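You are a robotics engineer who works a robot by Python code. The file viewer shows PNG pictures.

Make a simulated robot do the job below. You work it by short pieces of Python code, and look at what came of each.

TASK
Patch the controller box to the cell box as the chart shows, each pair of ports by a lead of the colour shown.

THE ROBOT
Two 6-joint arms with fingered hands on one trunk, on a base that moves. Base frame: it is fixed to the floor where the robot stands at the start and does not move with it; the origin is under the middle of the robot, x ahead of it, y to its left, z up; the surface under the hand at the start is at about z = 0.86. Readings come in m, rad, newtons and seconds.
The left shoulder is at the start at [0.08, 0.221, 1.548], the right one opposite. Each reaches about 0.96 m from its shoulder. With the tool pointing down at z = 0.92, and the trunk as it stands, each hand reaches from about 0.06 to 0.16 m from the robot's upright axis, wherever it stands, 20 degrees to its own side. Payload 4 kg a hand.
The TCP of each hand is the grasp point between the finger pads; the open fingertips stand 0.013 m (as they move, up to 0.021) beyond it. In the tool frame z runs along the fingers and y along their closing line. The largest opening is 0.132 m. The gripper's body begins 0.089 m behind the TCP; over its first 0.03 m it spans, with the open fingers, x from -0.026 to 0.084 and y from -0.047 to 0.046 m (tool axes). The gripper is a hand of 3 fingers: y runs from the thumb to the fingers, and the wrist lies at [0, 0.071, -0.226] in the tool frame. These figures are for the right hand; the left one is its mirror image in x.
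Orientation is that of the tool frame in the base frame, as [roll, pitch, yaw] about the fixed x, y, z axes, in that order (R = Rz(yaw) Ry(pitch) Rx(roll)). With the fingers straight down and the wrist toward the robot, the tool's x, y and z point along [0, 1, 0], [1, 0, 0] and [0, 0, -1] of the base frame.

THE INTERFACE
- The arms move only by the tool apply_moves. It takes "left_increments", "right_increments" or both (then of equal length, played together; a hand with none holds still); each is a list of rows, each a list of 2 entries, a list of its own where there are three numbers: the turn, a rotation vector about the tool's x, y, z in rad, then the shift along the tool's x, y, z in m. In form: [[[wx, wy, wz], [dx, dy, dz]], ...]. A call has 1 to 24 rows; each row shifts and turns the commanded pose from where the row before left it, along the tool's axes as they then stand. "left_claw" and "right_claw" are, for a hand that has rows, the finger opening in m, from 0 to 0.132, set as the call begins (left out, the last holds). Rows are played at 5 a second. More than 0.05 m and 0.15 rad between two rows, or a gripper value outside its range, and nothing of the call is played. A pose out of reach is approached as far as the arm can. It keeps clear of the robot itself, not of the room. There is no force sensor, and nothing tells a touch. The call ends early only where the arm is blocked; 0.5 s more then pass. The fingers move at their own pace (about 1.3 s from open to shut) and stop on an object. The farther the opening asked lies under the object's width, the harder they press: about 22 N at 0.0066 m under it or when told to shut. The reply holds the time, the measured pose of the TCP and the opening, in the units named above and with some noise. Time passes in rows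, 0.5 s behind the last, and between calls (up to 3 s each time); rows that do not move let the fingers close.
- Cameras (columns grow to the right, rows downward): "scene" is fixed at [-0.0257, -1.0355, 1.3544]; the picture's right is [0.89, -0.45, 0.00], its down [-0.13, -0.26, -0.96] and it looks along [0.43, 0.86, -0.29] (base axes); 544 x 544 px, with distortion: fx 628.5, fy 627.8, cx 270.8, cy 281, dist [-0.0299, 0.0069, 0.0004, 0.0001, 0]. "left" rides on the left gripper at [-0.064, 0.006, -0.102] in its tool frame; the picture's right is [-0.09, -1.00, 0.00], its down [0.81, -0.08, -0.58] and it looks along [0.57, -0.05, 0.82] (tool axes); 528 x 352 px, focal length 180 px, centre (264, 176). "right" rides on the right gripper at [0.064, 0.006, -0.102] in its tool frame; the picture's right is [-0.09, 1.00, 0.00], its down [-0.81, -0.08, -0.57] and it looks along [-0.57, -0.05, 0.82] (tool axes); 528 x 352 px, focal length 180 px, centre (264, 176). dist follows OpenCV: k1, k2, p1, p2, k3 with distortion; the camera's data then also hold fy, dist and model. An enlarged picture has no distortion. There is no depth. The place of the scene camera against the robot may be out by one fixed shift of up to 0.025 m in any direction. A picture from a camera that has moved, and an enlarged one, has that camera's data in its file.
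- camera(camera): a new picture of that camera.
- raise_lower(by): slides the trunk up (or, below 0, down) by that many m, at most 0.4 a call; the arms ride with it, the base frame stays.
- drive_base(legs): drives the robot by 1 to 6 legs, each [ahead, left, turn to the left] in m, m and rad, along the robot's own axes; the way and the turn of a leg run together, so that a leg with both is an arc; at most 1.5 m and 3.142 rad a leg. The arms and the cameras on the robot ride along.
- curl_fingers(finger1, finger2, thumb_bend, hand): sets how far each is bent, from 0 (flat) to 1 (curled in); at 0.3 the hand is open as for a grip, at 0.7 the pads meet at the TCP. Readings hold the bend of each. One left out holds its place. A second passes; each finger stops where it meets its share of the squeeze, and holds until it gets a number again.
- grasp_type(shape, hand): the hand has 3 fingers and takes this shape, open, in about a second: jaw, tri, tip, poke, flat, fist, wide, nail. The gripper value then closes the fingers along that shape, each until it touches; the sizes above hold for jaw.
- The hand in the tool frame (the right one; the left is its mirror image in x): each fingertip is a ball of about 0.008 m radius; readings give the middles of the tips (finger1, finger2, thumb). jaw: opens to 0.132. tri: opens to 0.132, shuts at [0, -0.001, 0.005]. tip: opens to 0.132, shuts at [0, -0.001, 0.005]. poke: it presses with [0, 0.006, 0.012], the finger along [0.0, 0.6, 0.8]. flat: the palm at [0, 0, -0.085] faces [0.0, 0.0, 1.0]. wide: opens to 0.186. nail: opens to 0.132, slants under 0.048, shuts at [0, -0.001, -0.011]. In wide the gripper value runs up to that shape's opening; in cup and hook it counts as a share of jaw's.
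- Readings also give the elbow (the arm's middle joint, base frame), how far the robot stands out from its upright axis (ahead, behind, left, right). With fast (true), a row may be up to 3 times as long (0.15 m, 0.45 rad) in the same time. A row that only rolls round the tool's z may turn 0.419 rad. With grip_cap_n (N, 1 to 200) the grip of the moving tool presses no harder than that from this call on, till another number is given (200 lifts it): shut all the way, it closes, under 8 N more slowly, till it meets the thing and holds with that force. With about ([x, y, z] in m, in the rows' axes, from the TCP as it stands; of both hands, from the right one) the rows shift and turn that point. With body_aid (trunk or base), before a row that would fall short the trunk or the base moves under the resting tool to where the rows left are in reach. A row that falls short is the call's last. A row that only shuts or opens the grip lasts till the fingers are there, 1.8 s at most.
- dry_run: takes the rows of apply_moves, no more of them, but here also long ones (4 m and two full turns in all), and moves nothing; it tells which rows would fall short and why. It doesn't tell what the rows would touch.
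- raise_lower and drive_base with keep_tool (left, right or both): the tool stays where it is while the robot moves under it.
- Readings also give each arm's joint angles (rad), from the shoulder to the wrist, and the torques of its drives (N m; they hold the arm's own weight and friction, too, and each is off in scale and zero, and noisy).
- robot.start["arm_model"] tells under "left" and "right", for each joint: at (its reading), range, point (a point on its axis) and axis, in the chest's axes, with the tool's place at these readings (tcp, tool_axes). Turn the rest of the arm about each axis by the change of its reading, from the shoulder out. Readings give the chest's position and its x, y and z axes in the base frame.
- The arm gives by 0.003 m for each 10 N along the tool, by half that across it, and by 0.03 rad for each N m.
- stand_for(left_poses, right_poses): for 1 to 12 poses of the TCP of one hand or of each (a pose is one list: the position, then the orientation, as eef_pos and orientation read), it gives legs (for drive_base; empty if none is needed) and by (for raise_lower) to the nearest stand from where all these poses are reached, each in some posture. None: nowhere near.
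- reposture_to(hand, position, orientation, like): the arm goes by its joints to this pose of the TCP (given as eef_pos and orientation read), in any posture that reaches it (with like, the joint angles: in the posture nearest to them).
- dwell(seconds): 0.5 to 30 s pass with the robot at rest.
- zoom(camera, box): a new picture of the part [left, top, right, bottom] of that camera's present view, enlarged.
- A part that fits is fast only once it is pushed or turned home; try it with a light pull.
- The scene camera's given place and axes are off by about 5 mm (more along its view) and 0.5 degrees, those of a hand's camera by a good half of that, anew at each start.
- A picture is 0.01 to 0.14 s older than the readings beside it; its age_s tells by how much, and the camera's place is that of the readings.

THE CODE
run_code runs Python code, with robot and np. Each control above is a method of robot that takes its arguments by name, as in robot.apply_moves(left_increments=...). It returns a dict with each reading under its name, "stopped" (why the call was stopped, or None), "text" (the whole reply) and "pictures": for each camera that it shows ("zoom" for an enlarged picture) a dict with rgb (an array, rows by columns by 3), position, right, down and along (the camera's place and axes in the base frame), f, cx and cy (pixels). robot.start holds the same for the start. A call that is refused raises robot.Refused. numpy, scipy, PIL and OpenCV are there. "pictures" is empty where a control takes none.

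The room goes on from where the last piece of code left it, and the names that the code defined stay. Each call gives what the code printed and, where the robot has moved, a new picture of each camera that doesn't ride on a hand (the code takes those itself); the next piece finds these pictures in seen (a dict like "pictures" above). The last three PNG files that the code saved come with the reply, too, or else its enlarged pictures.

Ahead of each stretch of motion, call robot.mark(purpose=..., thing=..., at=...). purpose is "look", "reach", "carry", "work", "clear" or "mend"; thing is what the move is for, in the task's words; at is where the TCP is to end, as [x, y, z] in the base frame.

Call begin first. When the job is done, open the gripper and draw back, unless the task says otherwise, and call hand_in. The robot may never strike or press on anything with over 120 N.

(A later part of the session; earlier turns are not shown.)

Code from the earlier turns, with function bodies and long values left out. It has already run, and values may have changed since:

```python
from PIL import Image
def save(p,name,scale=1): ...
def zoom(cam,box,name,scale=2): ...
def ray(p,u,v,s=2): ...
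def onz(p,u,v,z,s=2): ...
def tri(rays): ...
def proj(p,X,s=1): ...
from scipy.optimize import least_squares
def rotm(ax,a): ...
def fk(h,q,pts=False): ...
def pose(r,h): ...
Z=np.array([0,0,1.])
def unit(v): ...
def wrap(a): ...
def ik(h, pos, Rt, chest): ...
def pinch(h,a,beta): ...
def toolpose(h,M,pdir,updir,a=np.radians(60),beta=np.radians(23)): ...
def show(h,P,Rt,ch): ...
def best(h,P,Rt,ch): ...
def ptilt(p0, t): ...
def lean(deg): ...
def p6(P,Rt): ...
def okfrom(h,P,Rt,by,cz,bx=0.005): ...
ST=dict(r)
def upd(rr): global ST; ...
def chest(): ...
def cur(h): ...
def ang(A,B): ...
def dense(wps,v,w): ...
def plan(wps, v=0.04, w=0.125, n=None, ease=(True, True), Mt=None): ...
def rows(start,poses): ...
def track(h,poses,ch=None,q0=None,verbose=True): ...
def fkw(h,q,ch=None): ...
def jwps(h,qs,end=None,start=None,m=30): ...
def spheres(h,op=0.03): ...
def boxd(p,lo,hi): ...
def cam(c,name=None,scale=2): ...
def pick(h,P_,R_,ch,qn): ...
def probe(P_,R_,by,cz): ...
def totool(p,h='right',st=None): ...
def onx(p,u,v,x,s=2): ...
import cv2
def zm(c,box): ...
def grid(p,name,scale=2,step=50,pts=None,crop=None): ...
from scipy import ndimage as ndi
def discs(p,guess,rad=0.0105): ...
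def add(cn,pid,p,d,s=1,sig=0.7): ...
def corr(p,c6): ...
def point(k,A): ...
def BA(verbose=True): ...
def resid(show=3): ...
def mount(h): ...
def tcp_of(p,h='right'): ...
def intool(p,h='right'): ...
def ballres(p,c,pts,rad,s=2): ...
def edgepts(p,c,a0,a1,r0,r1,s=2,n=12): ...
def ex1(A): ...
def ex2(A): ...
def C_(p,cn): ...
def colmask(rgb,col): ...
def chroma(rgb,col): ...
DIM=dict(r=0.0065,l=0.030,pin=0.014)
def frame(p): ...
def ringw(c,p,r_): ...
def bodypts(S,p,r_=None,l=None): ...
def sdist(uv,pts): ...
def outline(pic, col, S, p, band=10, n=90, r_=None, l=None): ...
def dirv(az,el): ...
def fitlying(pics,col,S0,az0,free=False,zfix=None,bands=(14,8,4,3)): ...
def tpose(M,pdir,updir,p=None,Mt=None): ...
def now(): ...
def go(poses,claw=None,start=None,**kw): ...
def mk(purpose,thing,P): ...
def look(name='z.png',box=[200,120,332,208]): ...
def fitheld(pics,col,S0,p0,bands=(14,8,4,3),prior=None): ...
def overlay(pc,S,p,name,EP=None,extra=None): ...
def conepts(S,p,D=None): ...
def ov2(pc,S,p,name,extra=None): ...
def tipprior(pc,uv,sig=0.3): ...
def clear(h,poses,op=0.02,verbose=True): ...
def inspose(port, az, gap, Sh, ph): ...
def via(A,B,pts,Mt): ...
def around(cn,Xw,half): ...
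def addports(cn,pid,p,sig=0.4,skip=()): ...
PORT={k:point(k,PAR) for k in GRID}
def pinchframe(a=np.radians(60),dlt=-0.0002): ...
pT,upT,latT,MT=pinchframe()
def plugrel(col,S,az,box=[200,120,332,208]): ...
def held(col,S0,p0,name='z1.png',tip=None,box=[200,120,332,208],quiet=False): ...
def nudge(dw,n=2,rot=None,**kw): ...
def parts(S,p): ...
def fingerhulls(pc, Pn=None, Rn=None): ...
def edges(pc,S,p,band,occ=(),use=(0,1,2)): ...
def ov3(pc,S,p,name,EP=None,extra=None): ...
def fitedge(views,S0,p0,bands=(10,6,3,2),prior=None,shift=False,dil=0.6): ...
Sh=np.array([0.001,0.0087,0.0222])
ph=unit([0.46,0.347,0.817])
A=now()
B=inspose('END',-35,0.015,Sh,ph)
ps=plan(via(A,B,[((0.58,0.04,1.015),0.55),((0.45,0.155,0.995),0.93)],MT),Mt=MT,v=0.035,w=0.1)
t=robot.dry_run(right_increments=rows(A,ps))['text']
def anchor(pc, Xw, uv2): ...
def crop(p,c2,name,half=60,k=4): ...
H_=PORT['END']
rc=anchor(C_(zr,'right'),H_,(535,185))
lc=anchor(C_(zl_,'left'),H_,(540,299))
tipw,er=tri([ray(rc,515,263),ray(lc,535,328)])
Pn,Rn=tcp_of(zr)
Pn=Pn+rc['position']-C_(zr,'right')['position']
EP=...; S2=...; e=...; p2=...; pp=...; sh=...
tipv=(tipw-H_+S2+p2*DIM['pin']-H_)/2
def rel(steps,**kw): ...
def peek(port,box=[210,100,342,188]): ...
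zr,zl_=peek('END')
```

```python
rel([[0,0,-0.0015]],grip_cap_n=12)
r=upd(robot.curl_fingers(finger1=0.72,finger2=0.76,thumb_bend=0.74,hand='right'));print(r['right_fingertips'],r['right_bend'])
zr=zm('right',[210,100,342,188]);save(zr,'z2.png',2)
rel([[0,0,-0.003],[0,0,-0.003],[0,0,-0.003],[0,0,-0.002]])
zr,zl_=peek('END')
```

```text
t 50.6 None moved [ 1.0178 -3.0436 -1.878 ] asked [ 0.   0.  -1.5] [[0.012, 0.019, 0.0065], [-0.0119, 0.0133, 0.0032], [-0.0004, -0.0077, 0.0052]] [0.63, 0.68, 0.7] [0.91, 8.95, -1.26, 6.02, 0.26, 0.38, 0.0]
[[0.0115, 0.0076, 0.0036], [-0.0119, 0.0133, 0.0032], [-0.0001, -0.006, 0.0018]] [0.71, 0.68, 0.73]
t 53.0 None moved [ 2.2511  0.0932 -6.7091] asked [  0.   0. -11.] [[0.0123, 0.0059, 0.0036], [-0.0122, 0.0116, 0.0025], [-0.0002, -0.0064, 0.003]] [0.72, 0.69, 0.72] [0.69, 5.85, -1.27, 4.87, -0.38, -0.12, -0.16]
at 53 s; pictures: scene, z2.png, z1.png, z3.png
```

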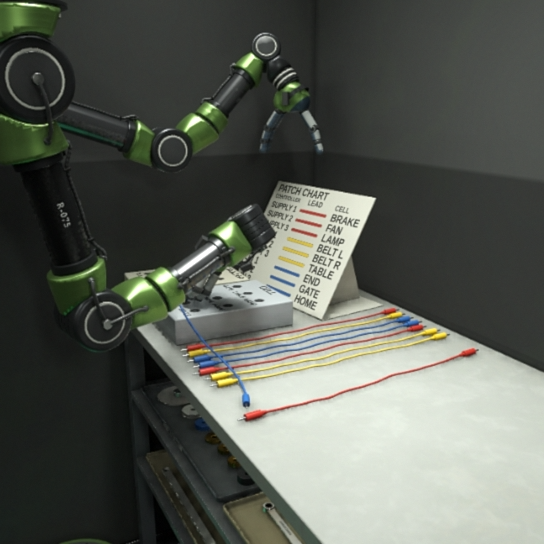

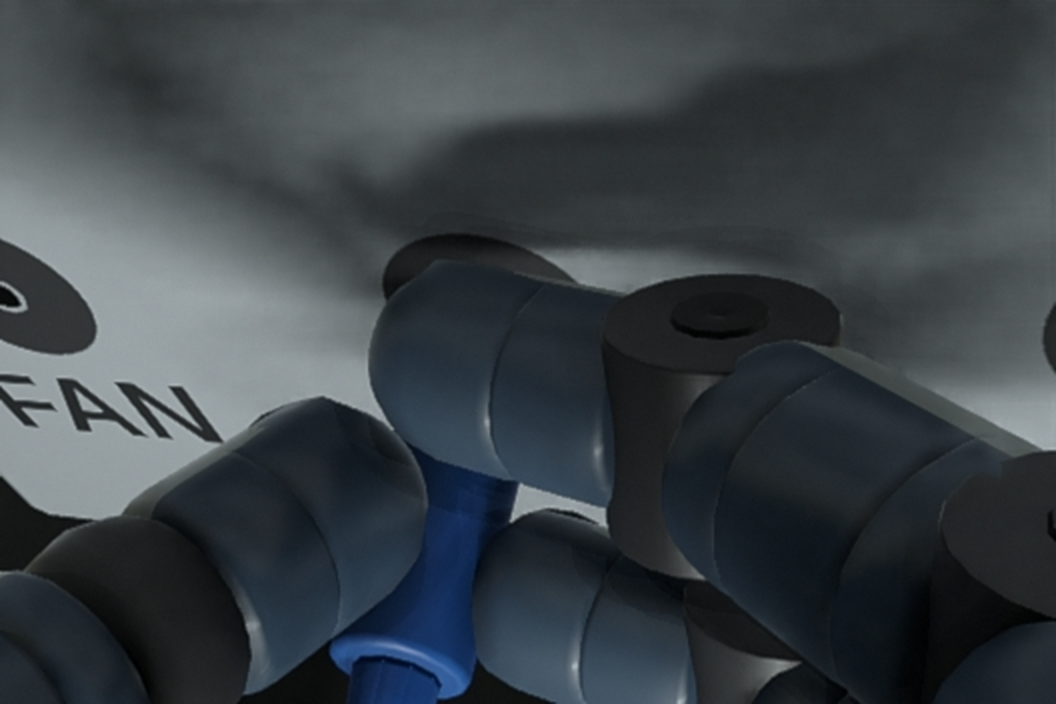

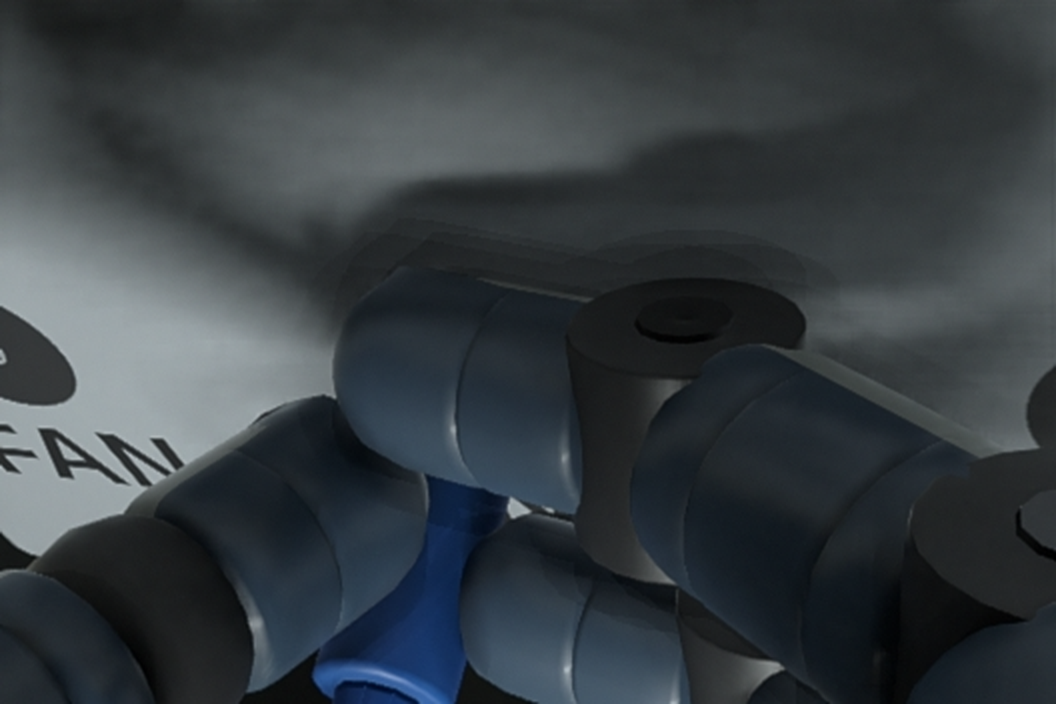

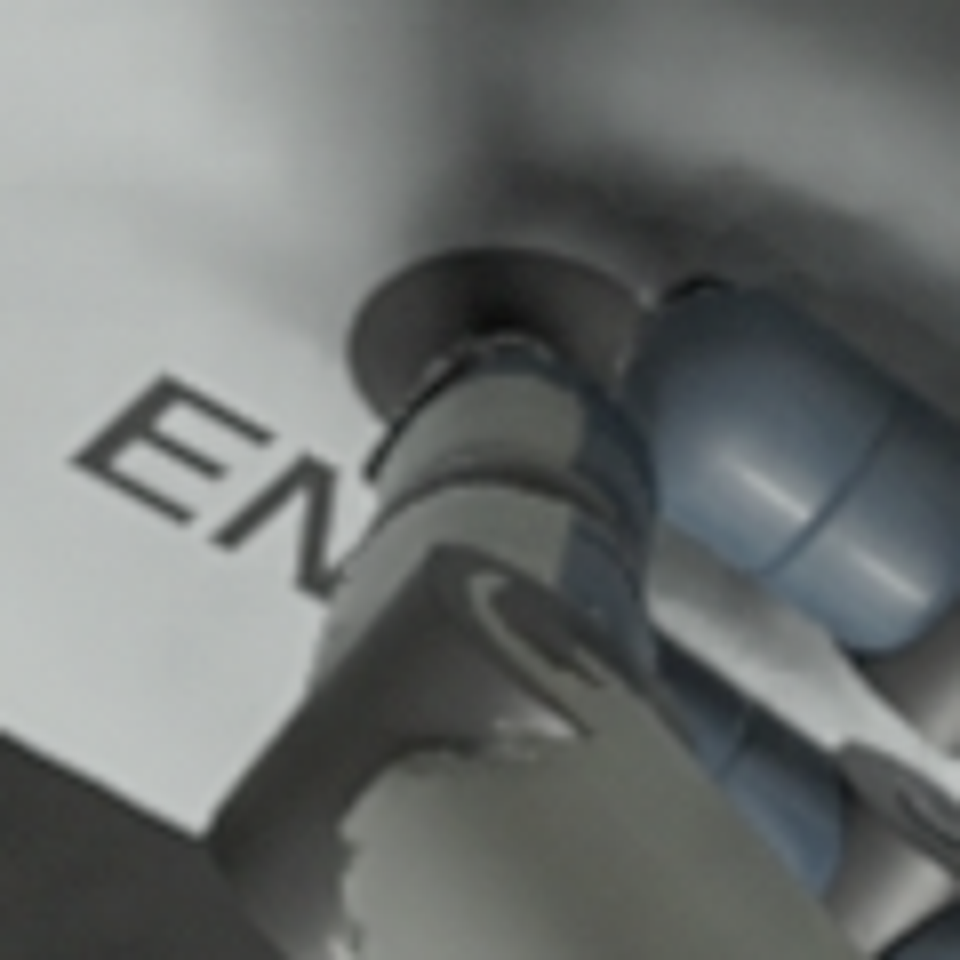

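```python
zr2=zm('right',[200,135,332,223]);save(zr2,'z1.png',2)
zw=zm('right',[132,40,396,216]);save(zw,'z2.png',2)
zs_=around('scene',PORT['END']+[0,0,0.02],45.5);save(zs_,'z3.png',2)
print(ST['right_eef_pos'],ST['right_orientation'],ST['right_joint angles'])
```

```text
[0.4052, 0.1902, 0.9423] [-2.742, 0.475, -0.057] [-0.208, 0.103, 0.0, 1.881, 1.173, -1.703, 2.487]
at 53 s; pictures: z1.png, z2.png, z3.png
```

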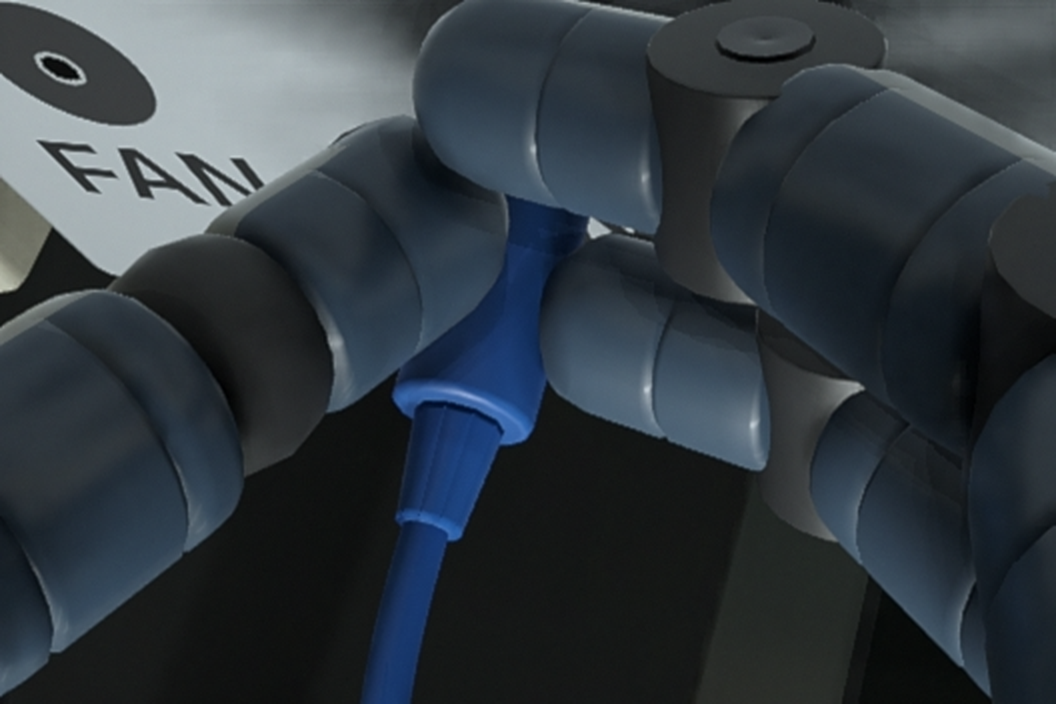

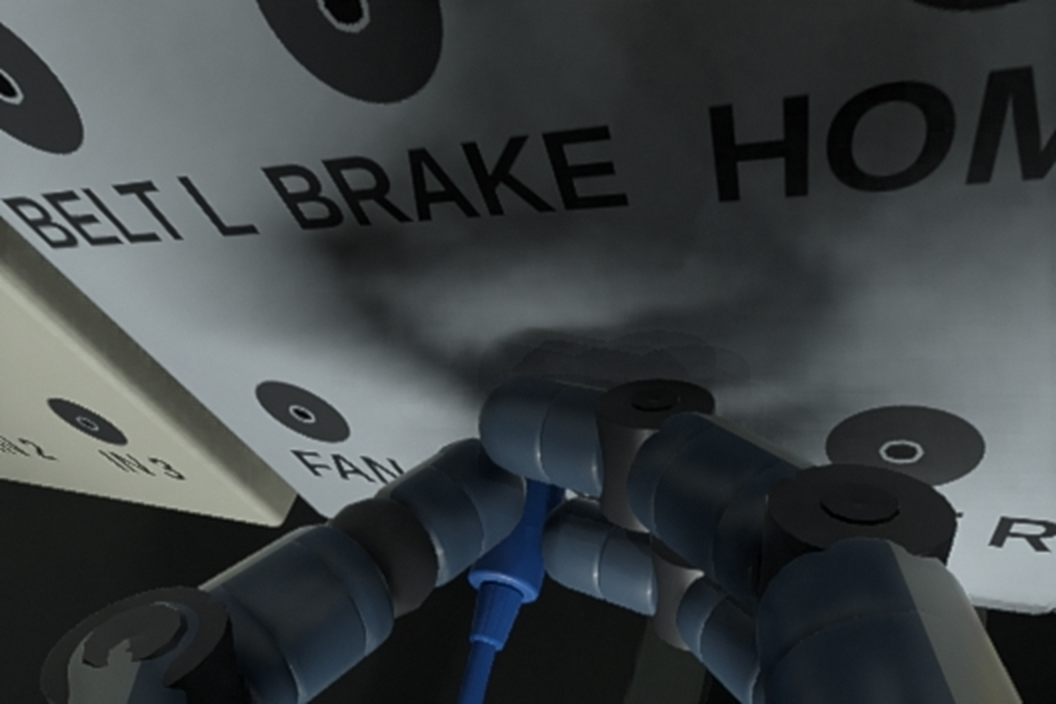

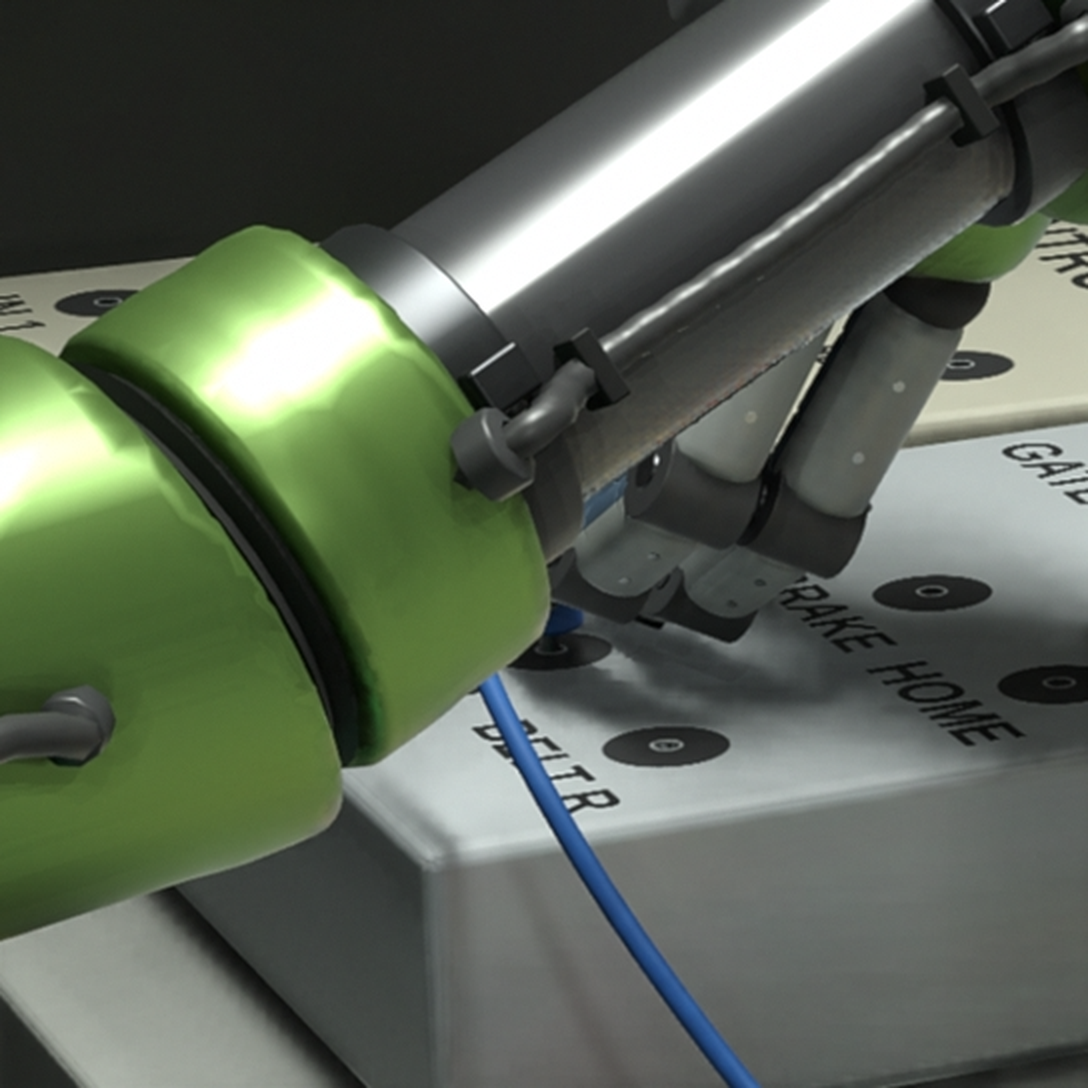

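```python
def pnp(pc,pts):
    # pts: {port:(u,v) at 2x}; returns a corrected camera
    def f(c6):
        q=corr(pc,c6);return np.r_[np.concatenate([proj(q,PORT[k],2)-uv for k,uv in pts.items()])/1.5,c6[:3]/0.002,c6[3:]/0.003]
    s_=least_squares(f,np.zeros(6),x_scale=1e-3);return s_.x,np.abs(s_.fun[:-6]).max()*1.5
c6,e=pnp(C_(zw,'right'),{'FAN':(302,413),'BELT R':(902,451),'IN 3':(87,423),'BRAKE':(345,8)});print(c6,e)
rc=corr(C_(zr2,'right'),c6);Pn,Rn=tcp_of(zr2)
def onaxis(S,p):  # the pin passes through the hole
    v=H_-S;return np.tile((v-p*(v@p))/0.0003,4)
S2,p2,EP,e,sh,pp=fitedge([(rc,fingerhulls(rc,Pn,Rn),1)],H_+[0,0,0.005],-Z,bands=(12,8,5,3,2),prior=onaxis)
print((S2-H_)*1e3,p2,e,sh);ov3(pp[0],S2,p2,'z1.png',EP[0])
sc=anchor(C_(zs_,'scene'),PORT['BELT R'],(667,745));ov3(sc,S2,p2,'z2.png',extra=H_)
im=Image.open('z2.png').crop((430,480,730,720)).resize((1200,960),Image.BICUBIC);im.save('z2.png')
print('fingertips over the box',[(Pn+Rn@np.array(t)-H_)*1e3 for t in ST['right_fingertips']])
```

```text
[ 0.0008 -0.0015  0.0002 -0.0024  0.0019  0.0027] 1.9780566162613695
[ 1.6227 -1.331   8.4915] [-0.1887  0.1452 -0.9712] 0.1799379146380633 [ 0.0001  0.     -1.6155]
fingertips over the box [array([18.759 , -5.9111, 12.6498]), array([ -3.8496, -10.3113,  22.8204]), array([10.7516,  5.656 , 23.1371])]
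at 53 s; pictures: z1.png, z2.png
```

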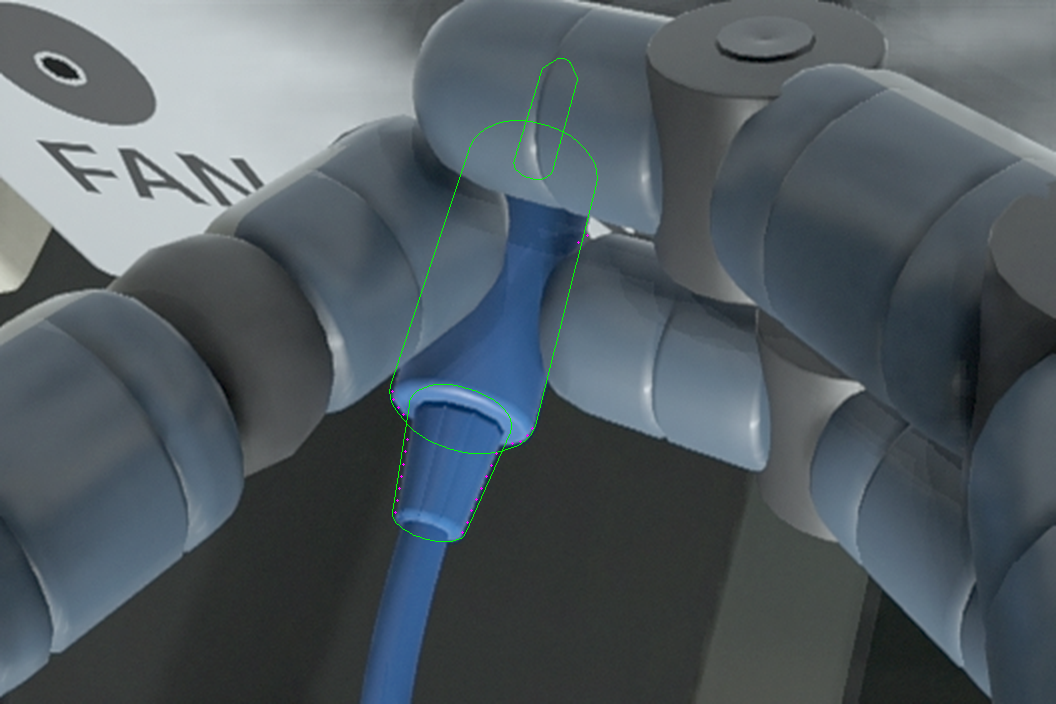

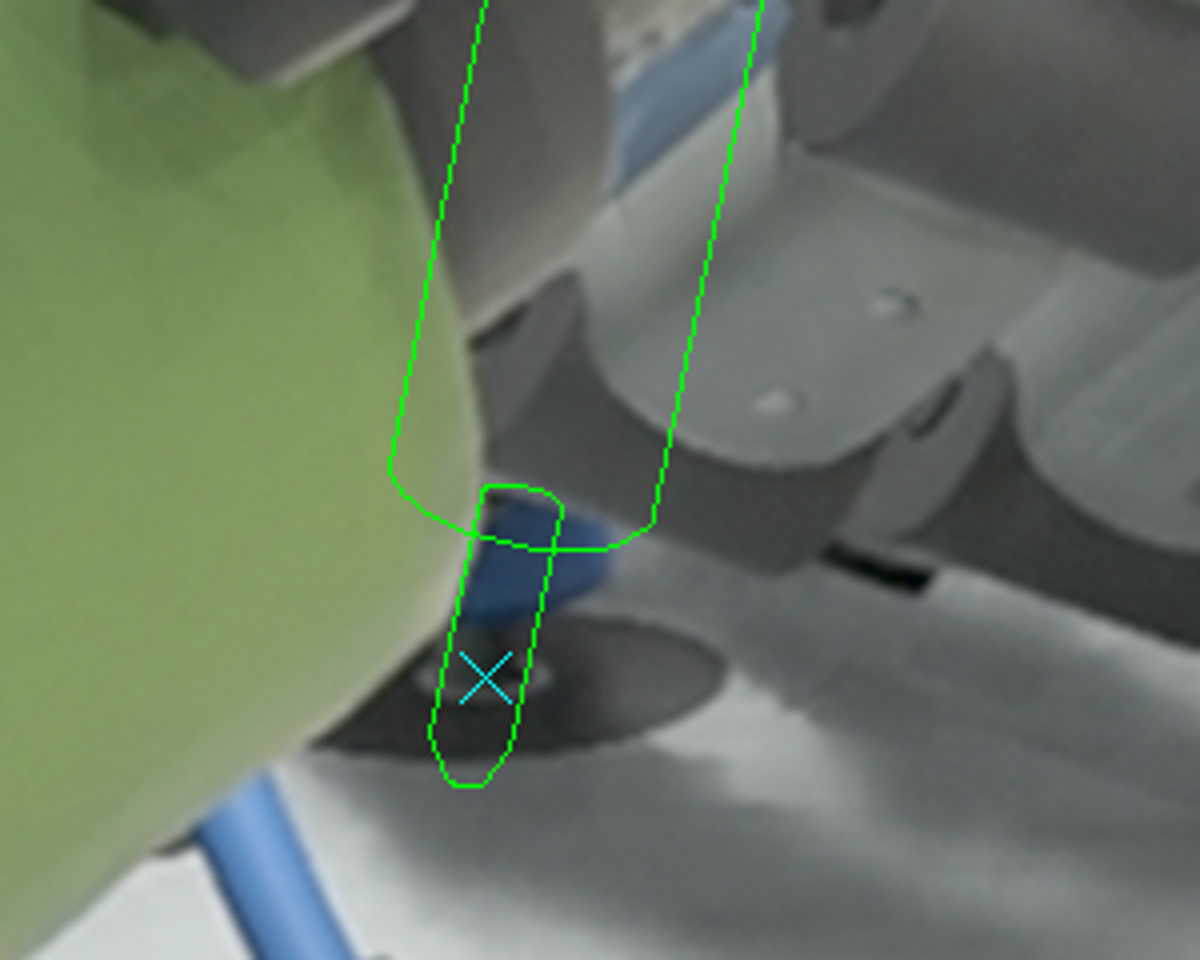

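```python
rel([[0,0,-0.0025],[0,0,-0.0025],[0,0,-0.002]])
zr2=zm('right',[200,135,332,223]);save(zr2,'z1.png',2)
def scenecrop(port,name='z2.png',dz=0.02):
    zs_=around('scene',PORT[port]+[0,0,dz],45.5);c=proj(C_(zs_,'scene'),PORT[port]+[0,0,0.012],2);crop(zs_,c,name,160,3);return zs_
zs_=scenecrop('END')
zl_=around('left',PORT['END']+[0,0,0.015],44);c=proj(C_(zl_,'left'),PORT['END']+[0,0,0.012],2);crop(zl_,c,'z3.png',120,4)
```

```text
t 54.3 None moved [-1.2045 -3.0373 -4.7226] asked [ 0.  0. -7.] [[0.0118, 0.003, 0.002], [-0.0122, 0.0095, 0.0018], [0.0, -0.0046, 0.0017]] [0.73, 0.71, 0.74] [-0.56, 4.93, -1.25, 3.88, -0.44, 0.25, -0.23]
at 54 s; pictures: scene, z1.png, z2.png, z3.png
```

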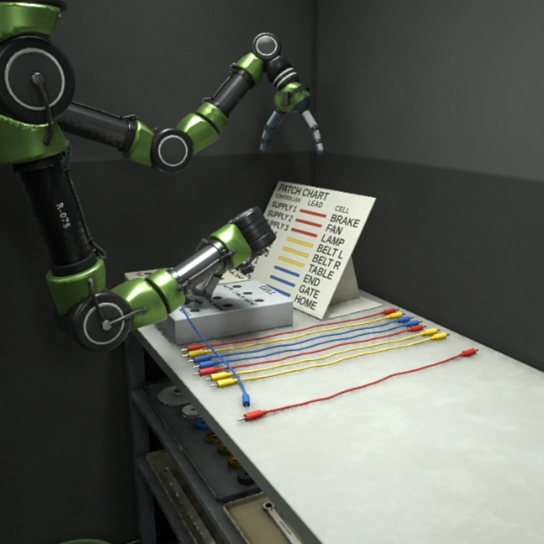

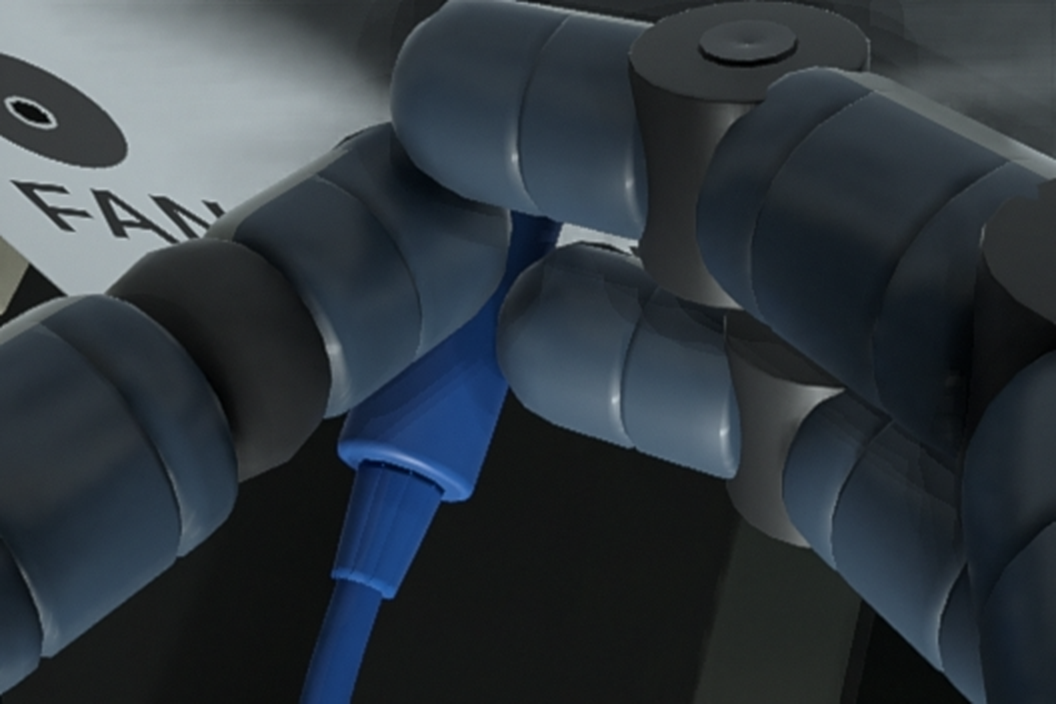

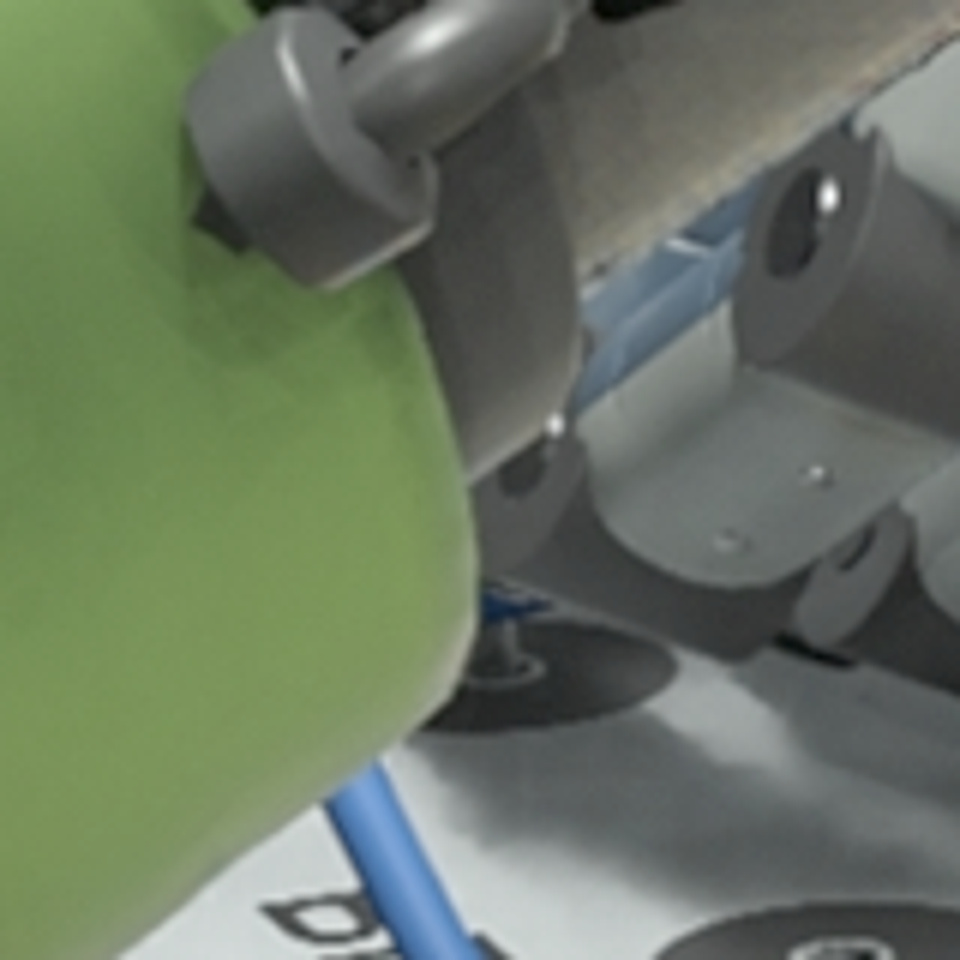

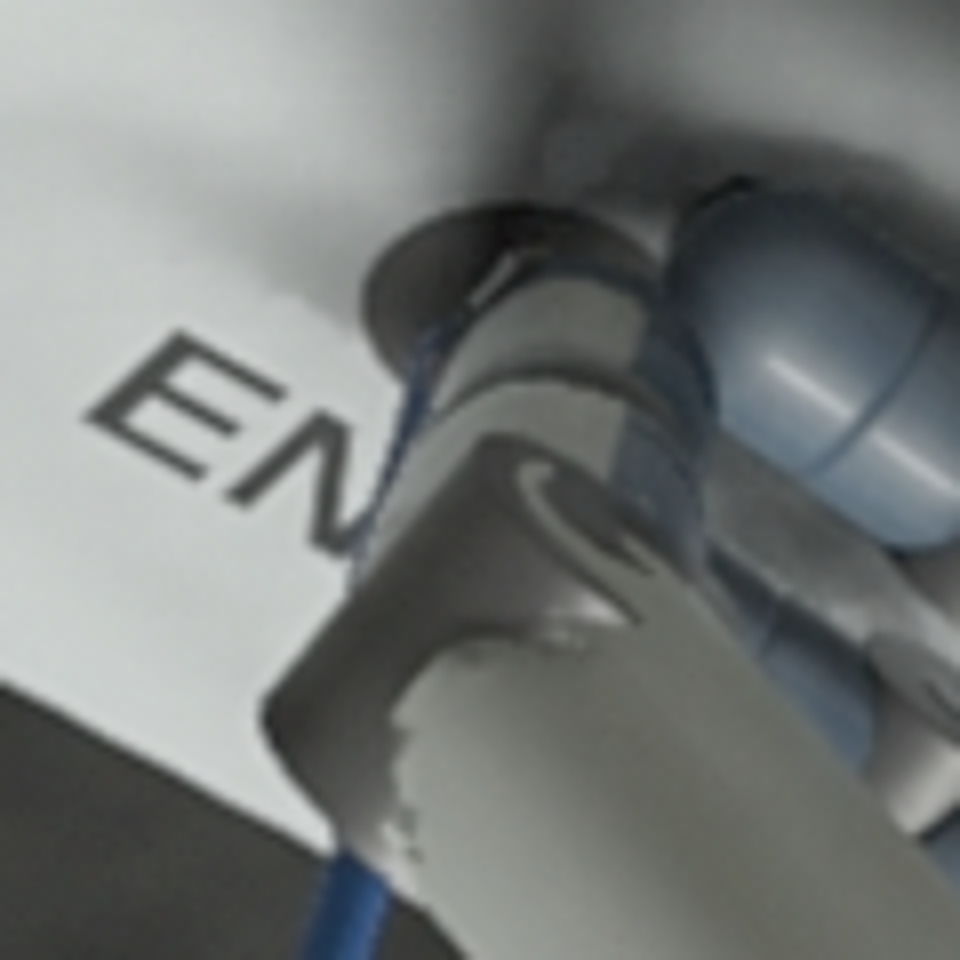

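```python
Pn,Rn=now();mk('mend','blue lead plug in END',Pn+[0,0,0.004])
rel([[0,0,0.003],[0,0,0.003]])
r=upd(robot.curl_fingers(finger2=0.645,thumb_bend=0.65,hand='right'));print(r['right_fingertips'],r['right_bend'],r['right_joint torques'])
zr2=zm('right',[200,135,332,223]);save(zr2,'z1.png',2)
zs_=scenecrop('END')
zl_=around('left',PORT['END']+[0,0,0.015],44);c=proj(C_(zl_,'left'),PORT['END']+[0,0,0.012],2);crop(zl_,c,'z3.png',120,4)
```

```text
t 55.1 None moved [0.6611 2.5155 1.2899] asked [0. 0. 6.] [[0.0119, 0.0046, 0.0031], [-0.012, 0.0105, 0.0014], [0.0, -0.0046, 0.0017]] [0.72, 0.7, 0.74] [-0.91, 8.29, -1.25, 7.18, 1.28, 0.18, 0.48]
[[0.0119, 0.0046, 0.0031], [-0.0119, 0.0188, 0.0021], [-0.0005, -0.0191, 0.0036]] [0.72, 0.64, 0.64] [1.53, 9.53, -1.32, 7.01, 0.61, 0.41, 0.1]
at 56 s; pictures: scene, z1.png, z2.png, z3.png
```

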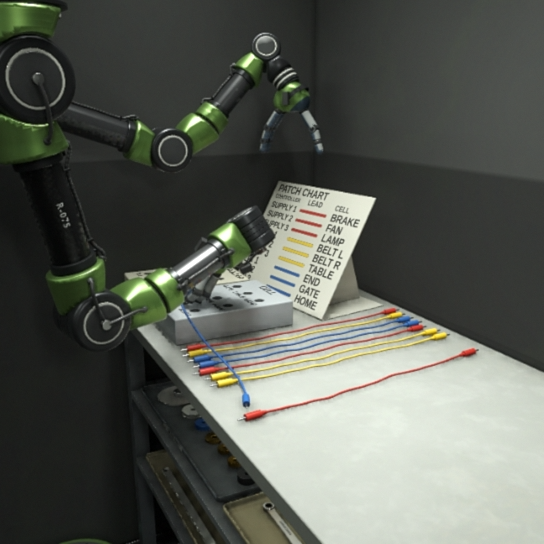

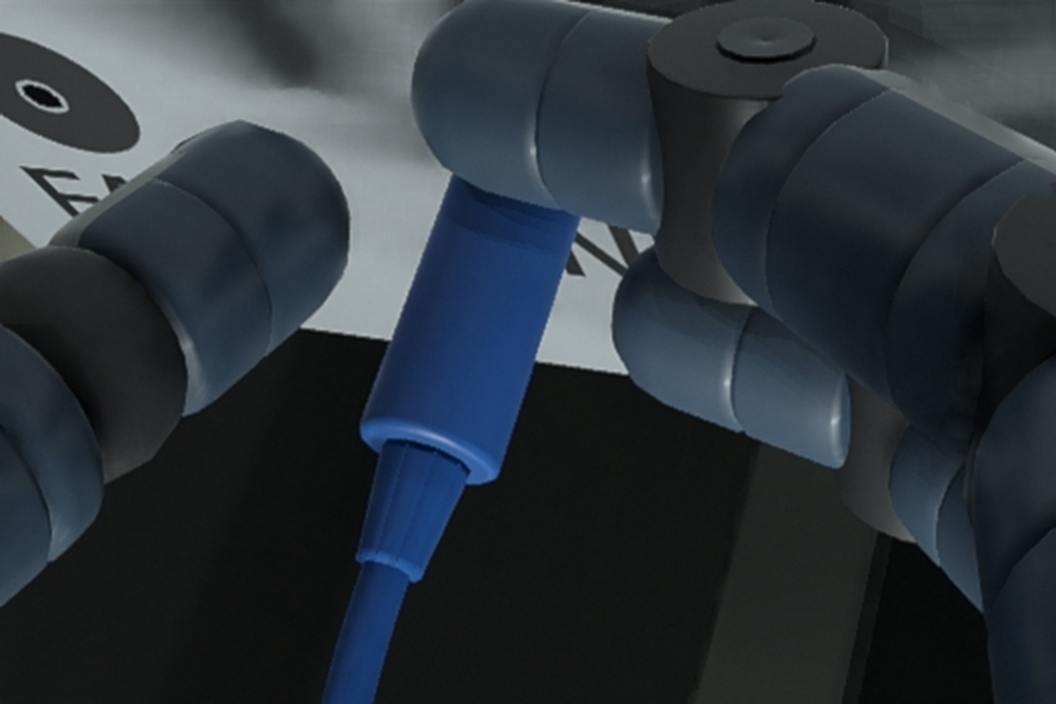

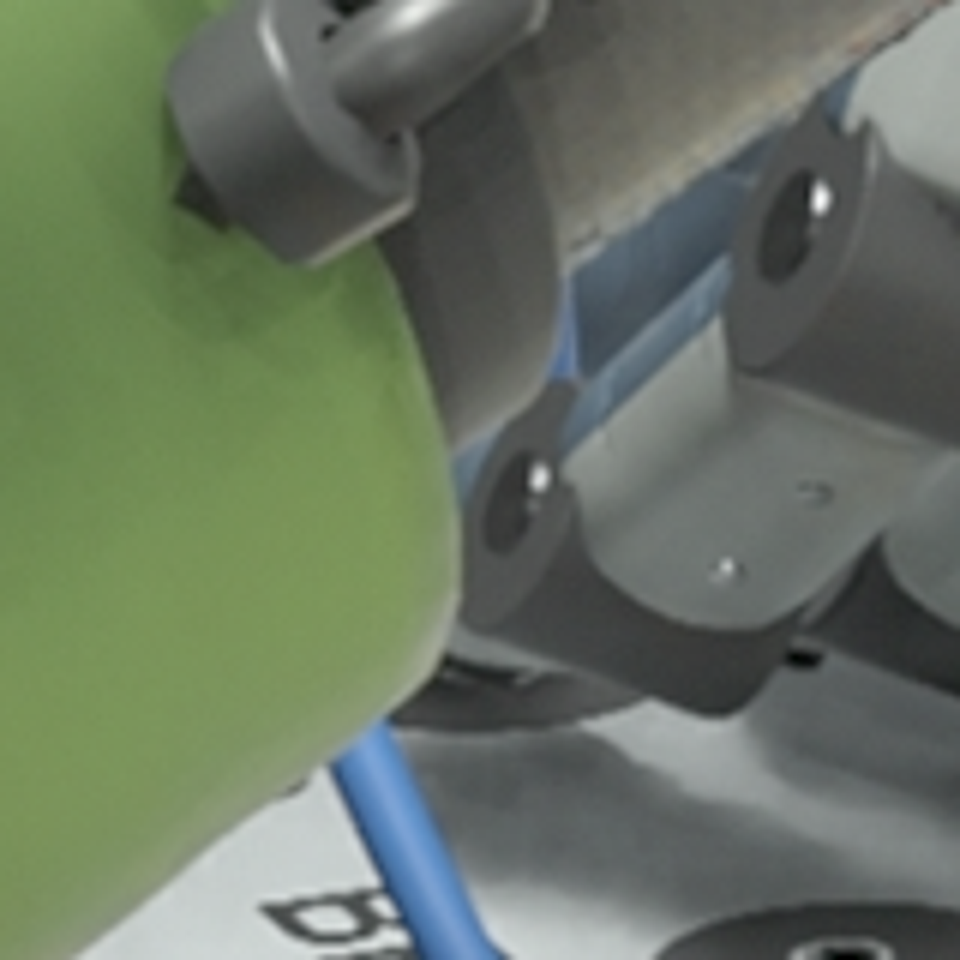

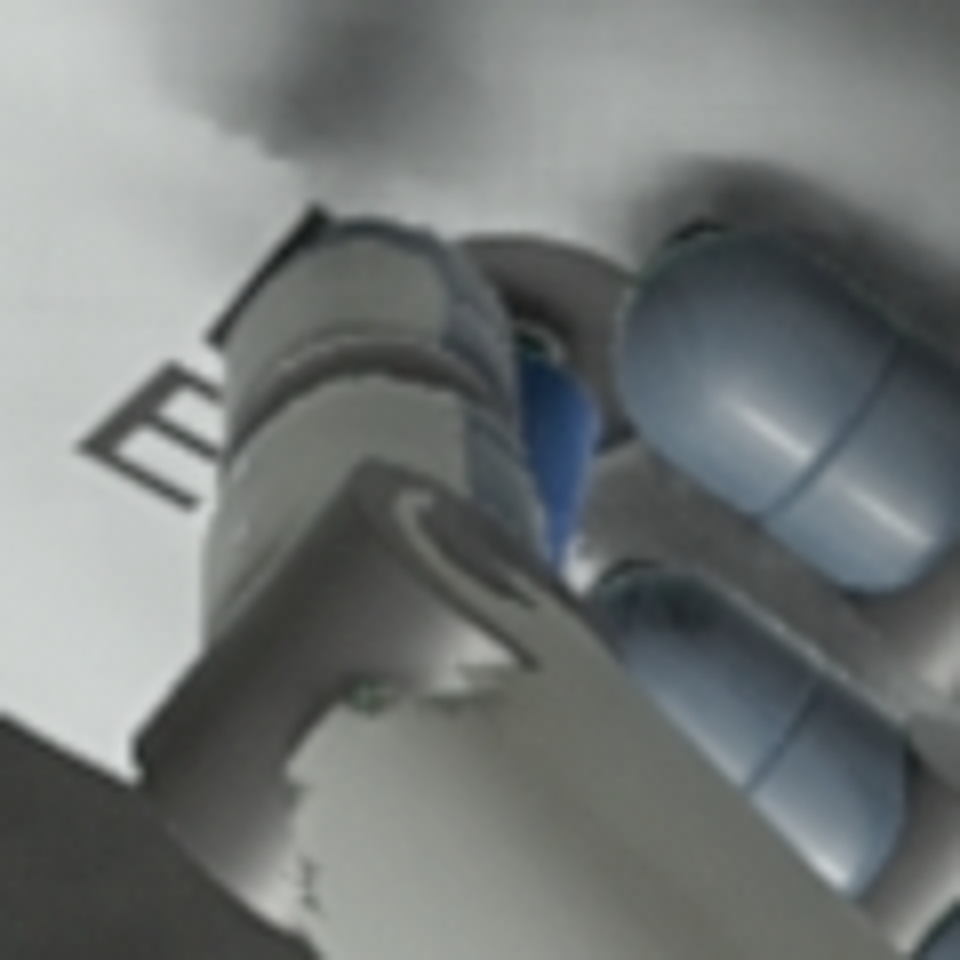

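```python
def ringfind(pc,k,search=0.003):
    # centre of the port's metal ring / dark disc by matching circles to the picture's edges
    G=cv2.GaussianBlur(np.sqrt(pc['rgb'].astype(np.float32).mean(2)+4),(0,0),0.8);H2,W2=G.shape
    th=np.linspace(0,2*np.pi,72,endpoint=False);cs=np.stack([np.cos(th),np.sin(th),0*th],1);c0=PORT[k]
    if (c0-pc['position'])@pc['along']<0.03: return None
    def sc(dx,dy,eps):
        c=c0+[dx,dy,0];a=proj(pc,c+cs*(RD-eps));b=proj(pc,c+cs*(RD+eps))
        ok=(b[:,0]>1)&(b[:,0]<W2-2)&(b[:,1]>1)&(b[:,1]<H2-2)
        if ok.sum()<40: return -9,0
        d=ndi.map_coordinates(G,[b[ok,1],b[ok,0]],order=1)-ndi.map_coordinates(G,[a[ok,1],a[ok,0]],order=1)
        return np.tanh(d/2.5).mean(),(d>0.7).mean()
    bx=by=0
    for rng,st,eps in[(search,0.0006,0.0008),(0.0006,0.00015,0.0004),(0.00015,0.00005,0.0003)]:
        g=np.arange(-rng,rng+1e-9,st);v=[(sc(bx+i,by+j,eps)[0],i,j) for i in g for j in g];s_,i,j=max(v);bx+=i;by+=j
    s_,fr=sc(bx,by,0.0006)
    return (proj(pc,c0+[bx,by,0],2),fr) if s_>0 else None
# disc radius from a clean view
pc=C_(zw,'right');G=pc['rgb'].astype(float).mean(2)
q=corr(pc,c6);rr_=[]
for a in np.linspace(0,2*np.pi,24,endpoint=False):
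    rs=np.arange(0.008,0.014,0.00005);uv=proj(q,PORT['FAN']+np.outer(rs,[np.cos(a),np.sin(a),0]));v=ndi.map_coordinates(G,[uv[:,1],uv[:,0]],order=1);rr_.append(rs[(v[8:]-v[:-8]).argmax()+4])
RD=float(np.mean(rr_));print('disc radius',RD)
def locate(ports=None,verbose=True):
    zw=zm('right',[66,22,462,286]);pc=C_(zw,'right');pts={}
    for k in ports or PORT:
        if np.linalg.norm(PORT[k]-pc['position'])>0.24: continue
        f_=ringfind(pc,k)
        if f_ and f_[1]>0.7: pts[k]=f_[0]
    c6,e=pnp(pc,pts) if pts else (np.zeros(6),0)
    if verbose: print('ports',list(pts),c6,'res %.1f'%e)
    return c6,zw
def tcpfix(p,c6):
    # TCP pose that goes with the corrected camera
    a=C_(p,'right');b=corr(a,c6);Ra=np.stack([a['right'],a['down'],a['along']],1);Rb=np.stack([b['right'],b['down'],b['along']],1)
    P_,R_=tcp_of(p);D=Rb@Ra.T;return b['position']+D@(P_-a['position']),D@R_
c6,zw=locate();rc=corr(C_(zr2,'right'),c6);Pn,Rn=tcpfix(zr2,c6)
up_=lambda S,p:np.r_[onaxis(S,p),np.tile(p[:2]/0.02,4)]
S2,p2,EP,e,sh,pp=fitedge([(rc,fingerhulls(rc,Pn,Rn),1)],H_+[0,0,0.0045],-Z,bands=(10,6,3,2),prior=up_)
print((S2-H_)*1e3,p2,e,sh);ov3(pp[0],S2,p2,'z1.png',EP[0])
print('in tool',Rn.T@(S2-Pn),Rn.T@p2)
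for t in ([0.012,0.0046,0.003],[-0.012,0.0105,0.004],[0,-0.0115,0.004]): print((Pn+Rn@np.array(t)-H_)*1e3)
```

```text
disc radius 0.010949999999999982
ports ['FAN', 'BELT L', 'BRAKE'] [ 0.0012 -0.0013  0.0011 -0.0003  0.0012 -0.0002] res 0.6
[-0.0515 -0.2146  5.4192] [ 0.0015  0.0065 -1.    ] 0.3201606466496336 [0.0001 0.     0.7684]
in tool [-0.0029  0.0049  0.0146] [0.46   0.3368 0.8217]
[17.8375 -5.4394  8.1884]
[-5.2024 -9.2017 16.361 ]
[10.4825 10.2383 18.3992]
at 56 s; pictures: z1.png
```

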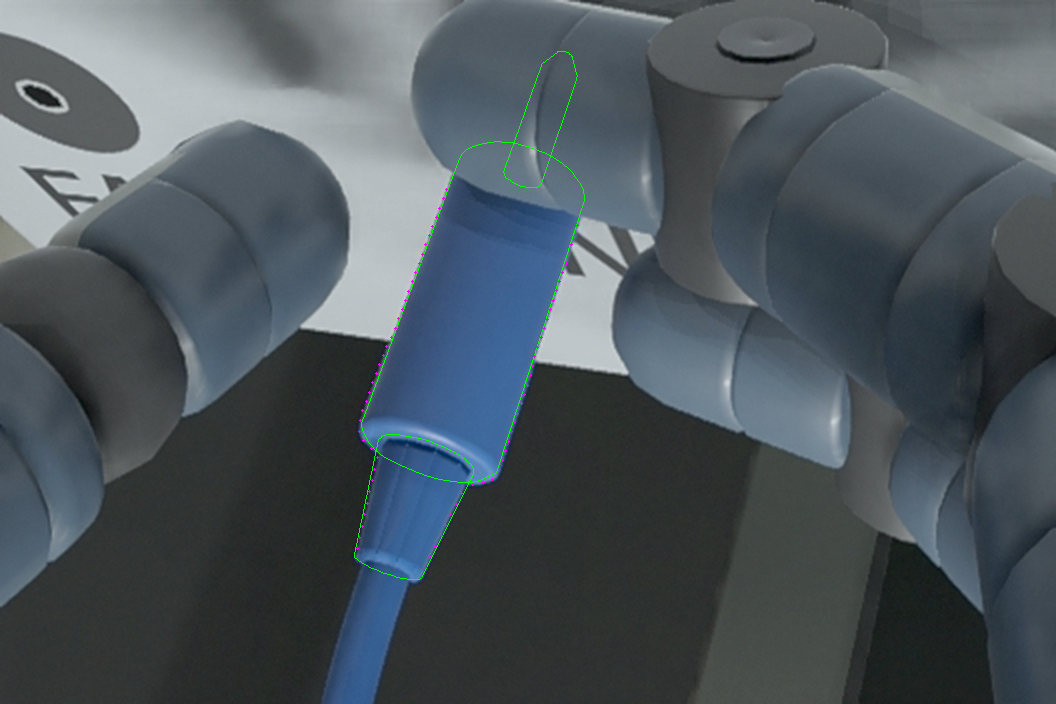

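```python
Tc=np.array([0,-0.0105,0.0035]);Ac=np.array([-0.012,0.0095,0.003])
def centred(Pn,Rn,H_,zgrip):
    T_,A_=Pn+Rn@Tc,Pn+Rn@Ac;M=A_+(T_-A_)*0.475
    return H_+[0,0,zgrip]-M
dv=centred(Pn,Rn,H_,0.0054+0.0235);print(dv*1e3)
mk('mend','blue lead plug in END',Pn+dv)
rel([dv*0.4,dv*0.6],grip_cap_n=200)
c6,zw=locate();Pn,Rn=tcpfix(zw,c6);print('left over',centred(Pn,Rn,H_,0.0054+0.0235)*1e3)
zr2=zm('right',[200,135,332,223]);save(zr2,'z1.png',2)
```

```text
[-2.5651  0.2344 10.9287]
t 57.3 None moved [-3.2399  0.4539 10.1416] asked [-2.5651  0.2344 10.9287] [[0.012, 0.0059, 0.0036], [-0.0114, 0.0179, 0.0047], [0.0002, -0.0185, 0.0045]] [0.71, 0.64, 0.65] [1.47, 10.08, -1.28, 7.18, 0.82, 0.39, 0.19]
ports ['FAN', 'BELT R', 'BELT L'] [ 0.0015 -0.0013  0.0002  0.0004  0.0004  0.0005] res 0.2
left over [-0.0547  0.3548  0.5353]
at 57 s; pictures: scene, z1.png
```

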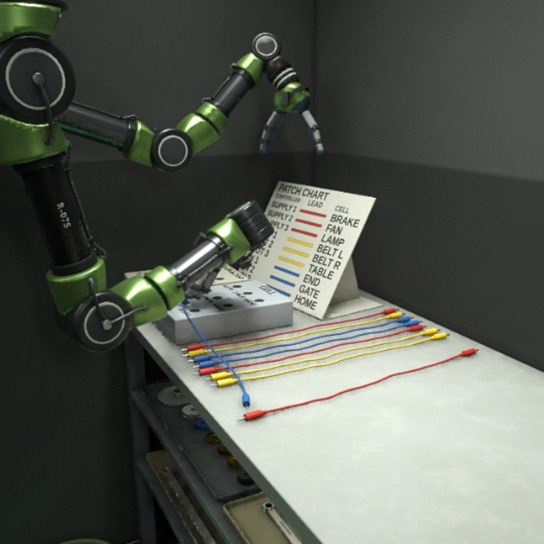

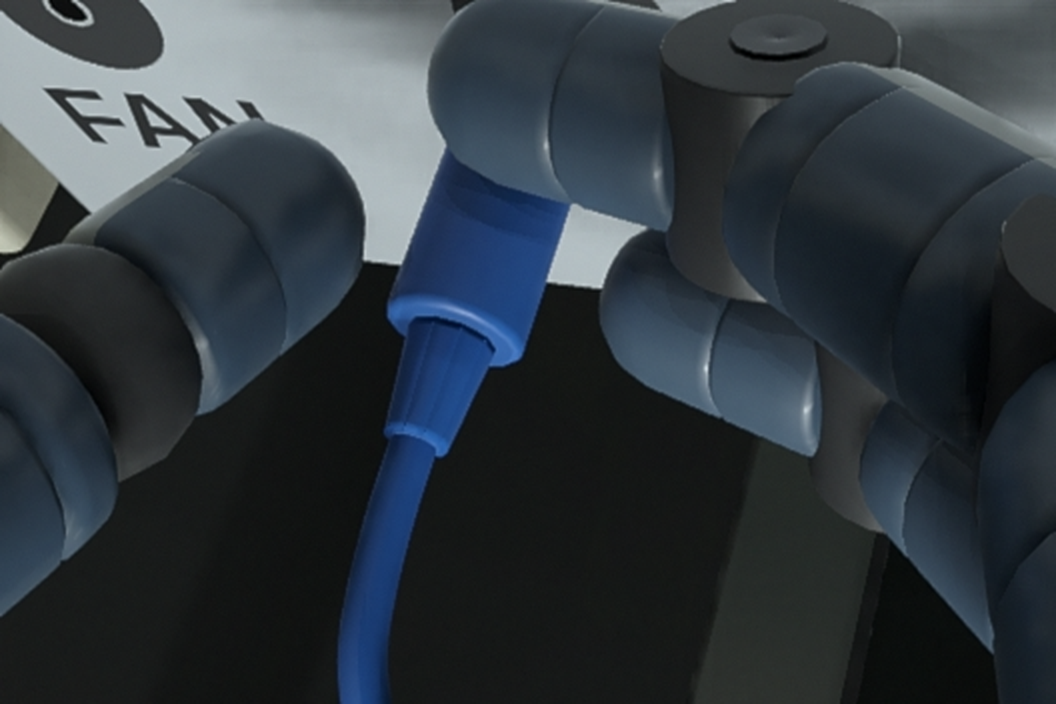

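```python
r=upd(robot.curl_fingers(finger2=0.76,thumb_bend=0.74,hand='right'));print(r['right_fingertips'],r['right_bend'],r['right_joint torques'])
zr2=zm('right',[200,135,332,223]);save(zr2,'z3.png',2)
mk('work','blue lead plug into END',Pn+[0,0,-0.006])
rel([[0,0,-0.003],[0,0,-0.003],[0,0,-0.003],[0,0,-0.002]])
def standing(port,gap0=0.002,name='z1.png'):
    global H_
    H_=PORT[port];c6,zw=locate();z_=zm('right',[200,125,332,213]);rc=corr(C_(z_,'right'),c6);Pn,Rn=tcpfix(z_,c6)
    S2,p2,EP,e,sh,pp=fitedge([(rc,fingerhulls(rc,Pn,Rn),1)],H_+[0,0,gap0],-Z,bands=(14,8,4,2),prior=up_)
    print('gap',(S2-H_)*1e3,p2,'fit %.2f'%e,[len(a) for j,a in EP[0]],'tips z',[round((Pn+Rn@np.array(t)-H_)[2]*1e3,1) for t in ST['right_fingertips']])
    if name: ov3(pp[0],S2,p2,name,EP[0])
    return S2,p2,Pn,Rn
standing('END');zs_=scenecrop('END')
```

```text
[[0.012, 0.0059, 0.0036], [-0.0109, 0.0121, 0.004], [-0.0002, -0.0081, 0.0041]] [0.71, 0.68, 0.7] [1.53, 8.03, -1.28, 6.93, 0.62, -0.19, 0.27]
t 59.7 None moved [ 1.7811 -1.4017 -7.9667] asked [  0.   0. -11.] [[0.012, 0.0059, 0.0036], [-0.0117, 0.0121, 0.0032], [-0.0002, -0.0081, 0.0041]] [0.71, 0.69, 0.7] [1.86, 4.95, -1.33, 4.11, -0.65, -0.49, -0.21]
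ports ['FAN', 'BELT R', 'BELT L', 'BRAKE', 'OUT 3'] [ 0.0001 -0.0013  0.0008 -0.0006  0.0005  0.0003] res 0.9
gap [-0.0773 -0.7059  1.0661] [ 0.0058  0.0428 -0.9991] fit 0.25 [7, 17, 0] tips z [np.float64(11.0), np.float64(20.1), np.float64(21.0)]
at 60 s; pictures: scene, z3.png, z1.png, z2.png
```

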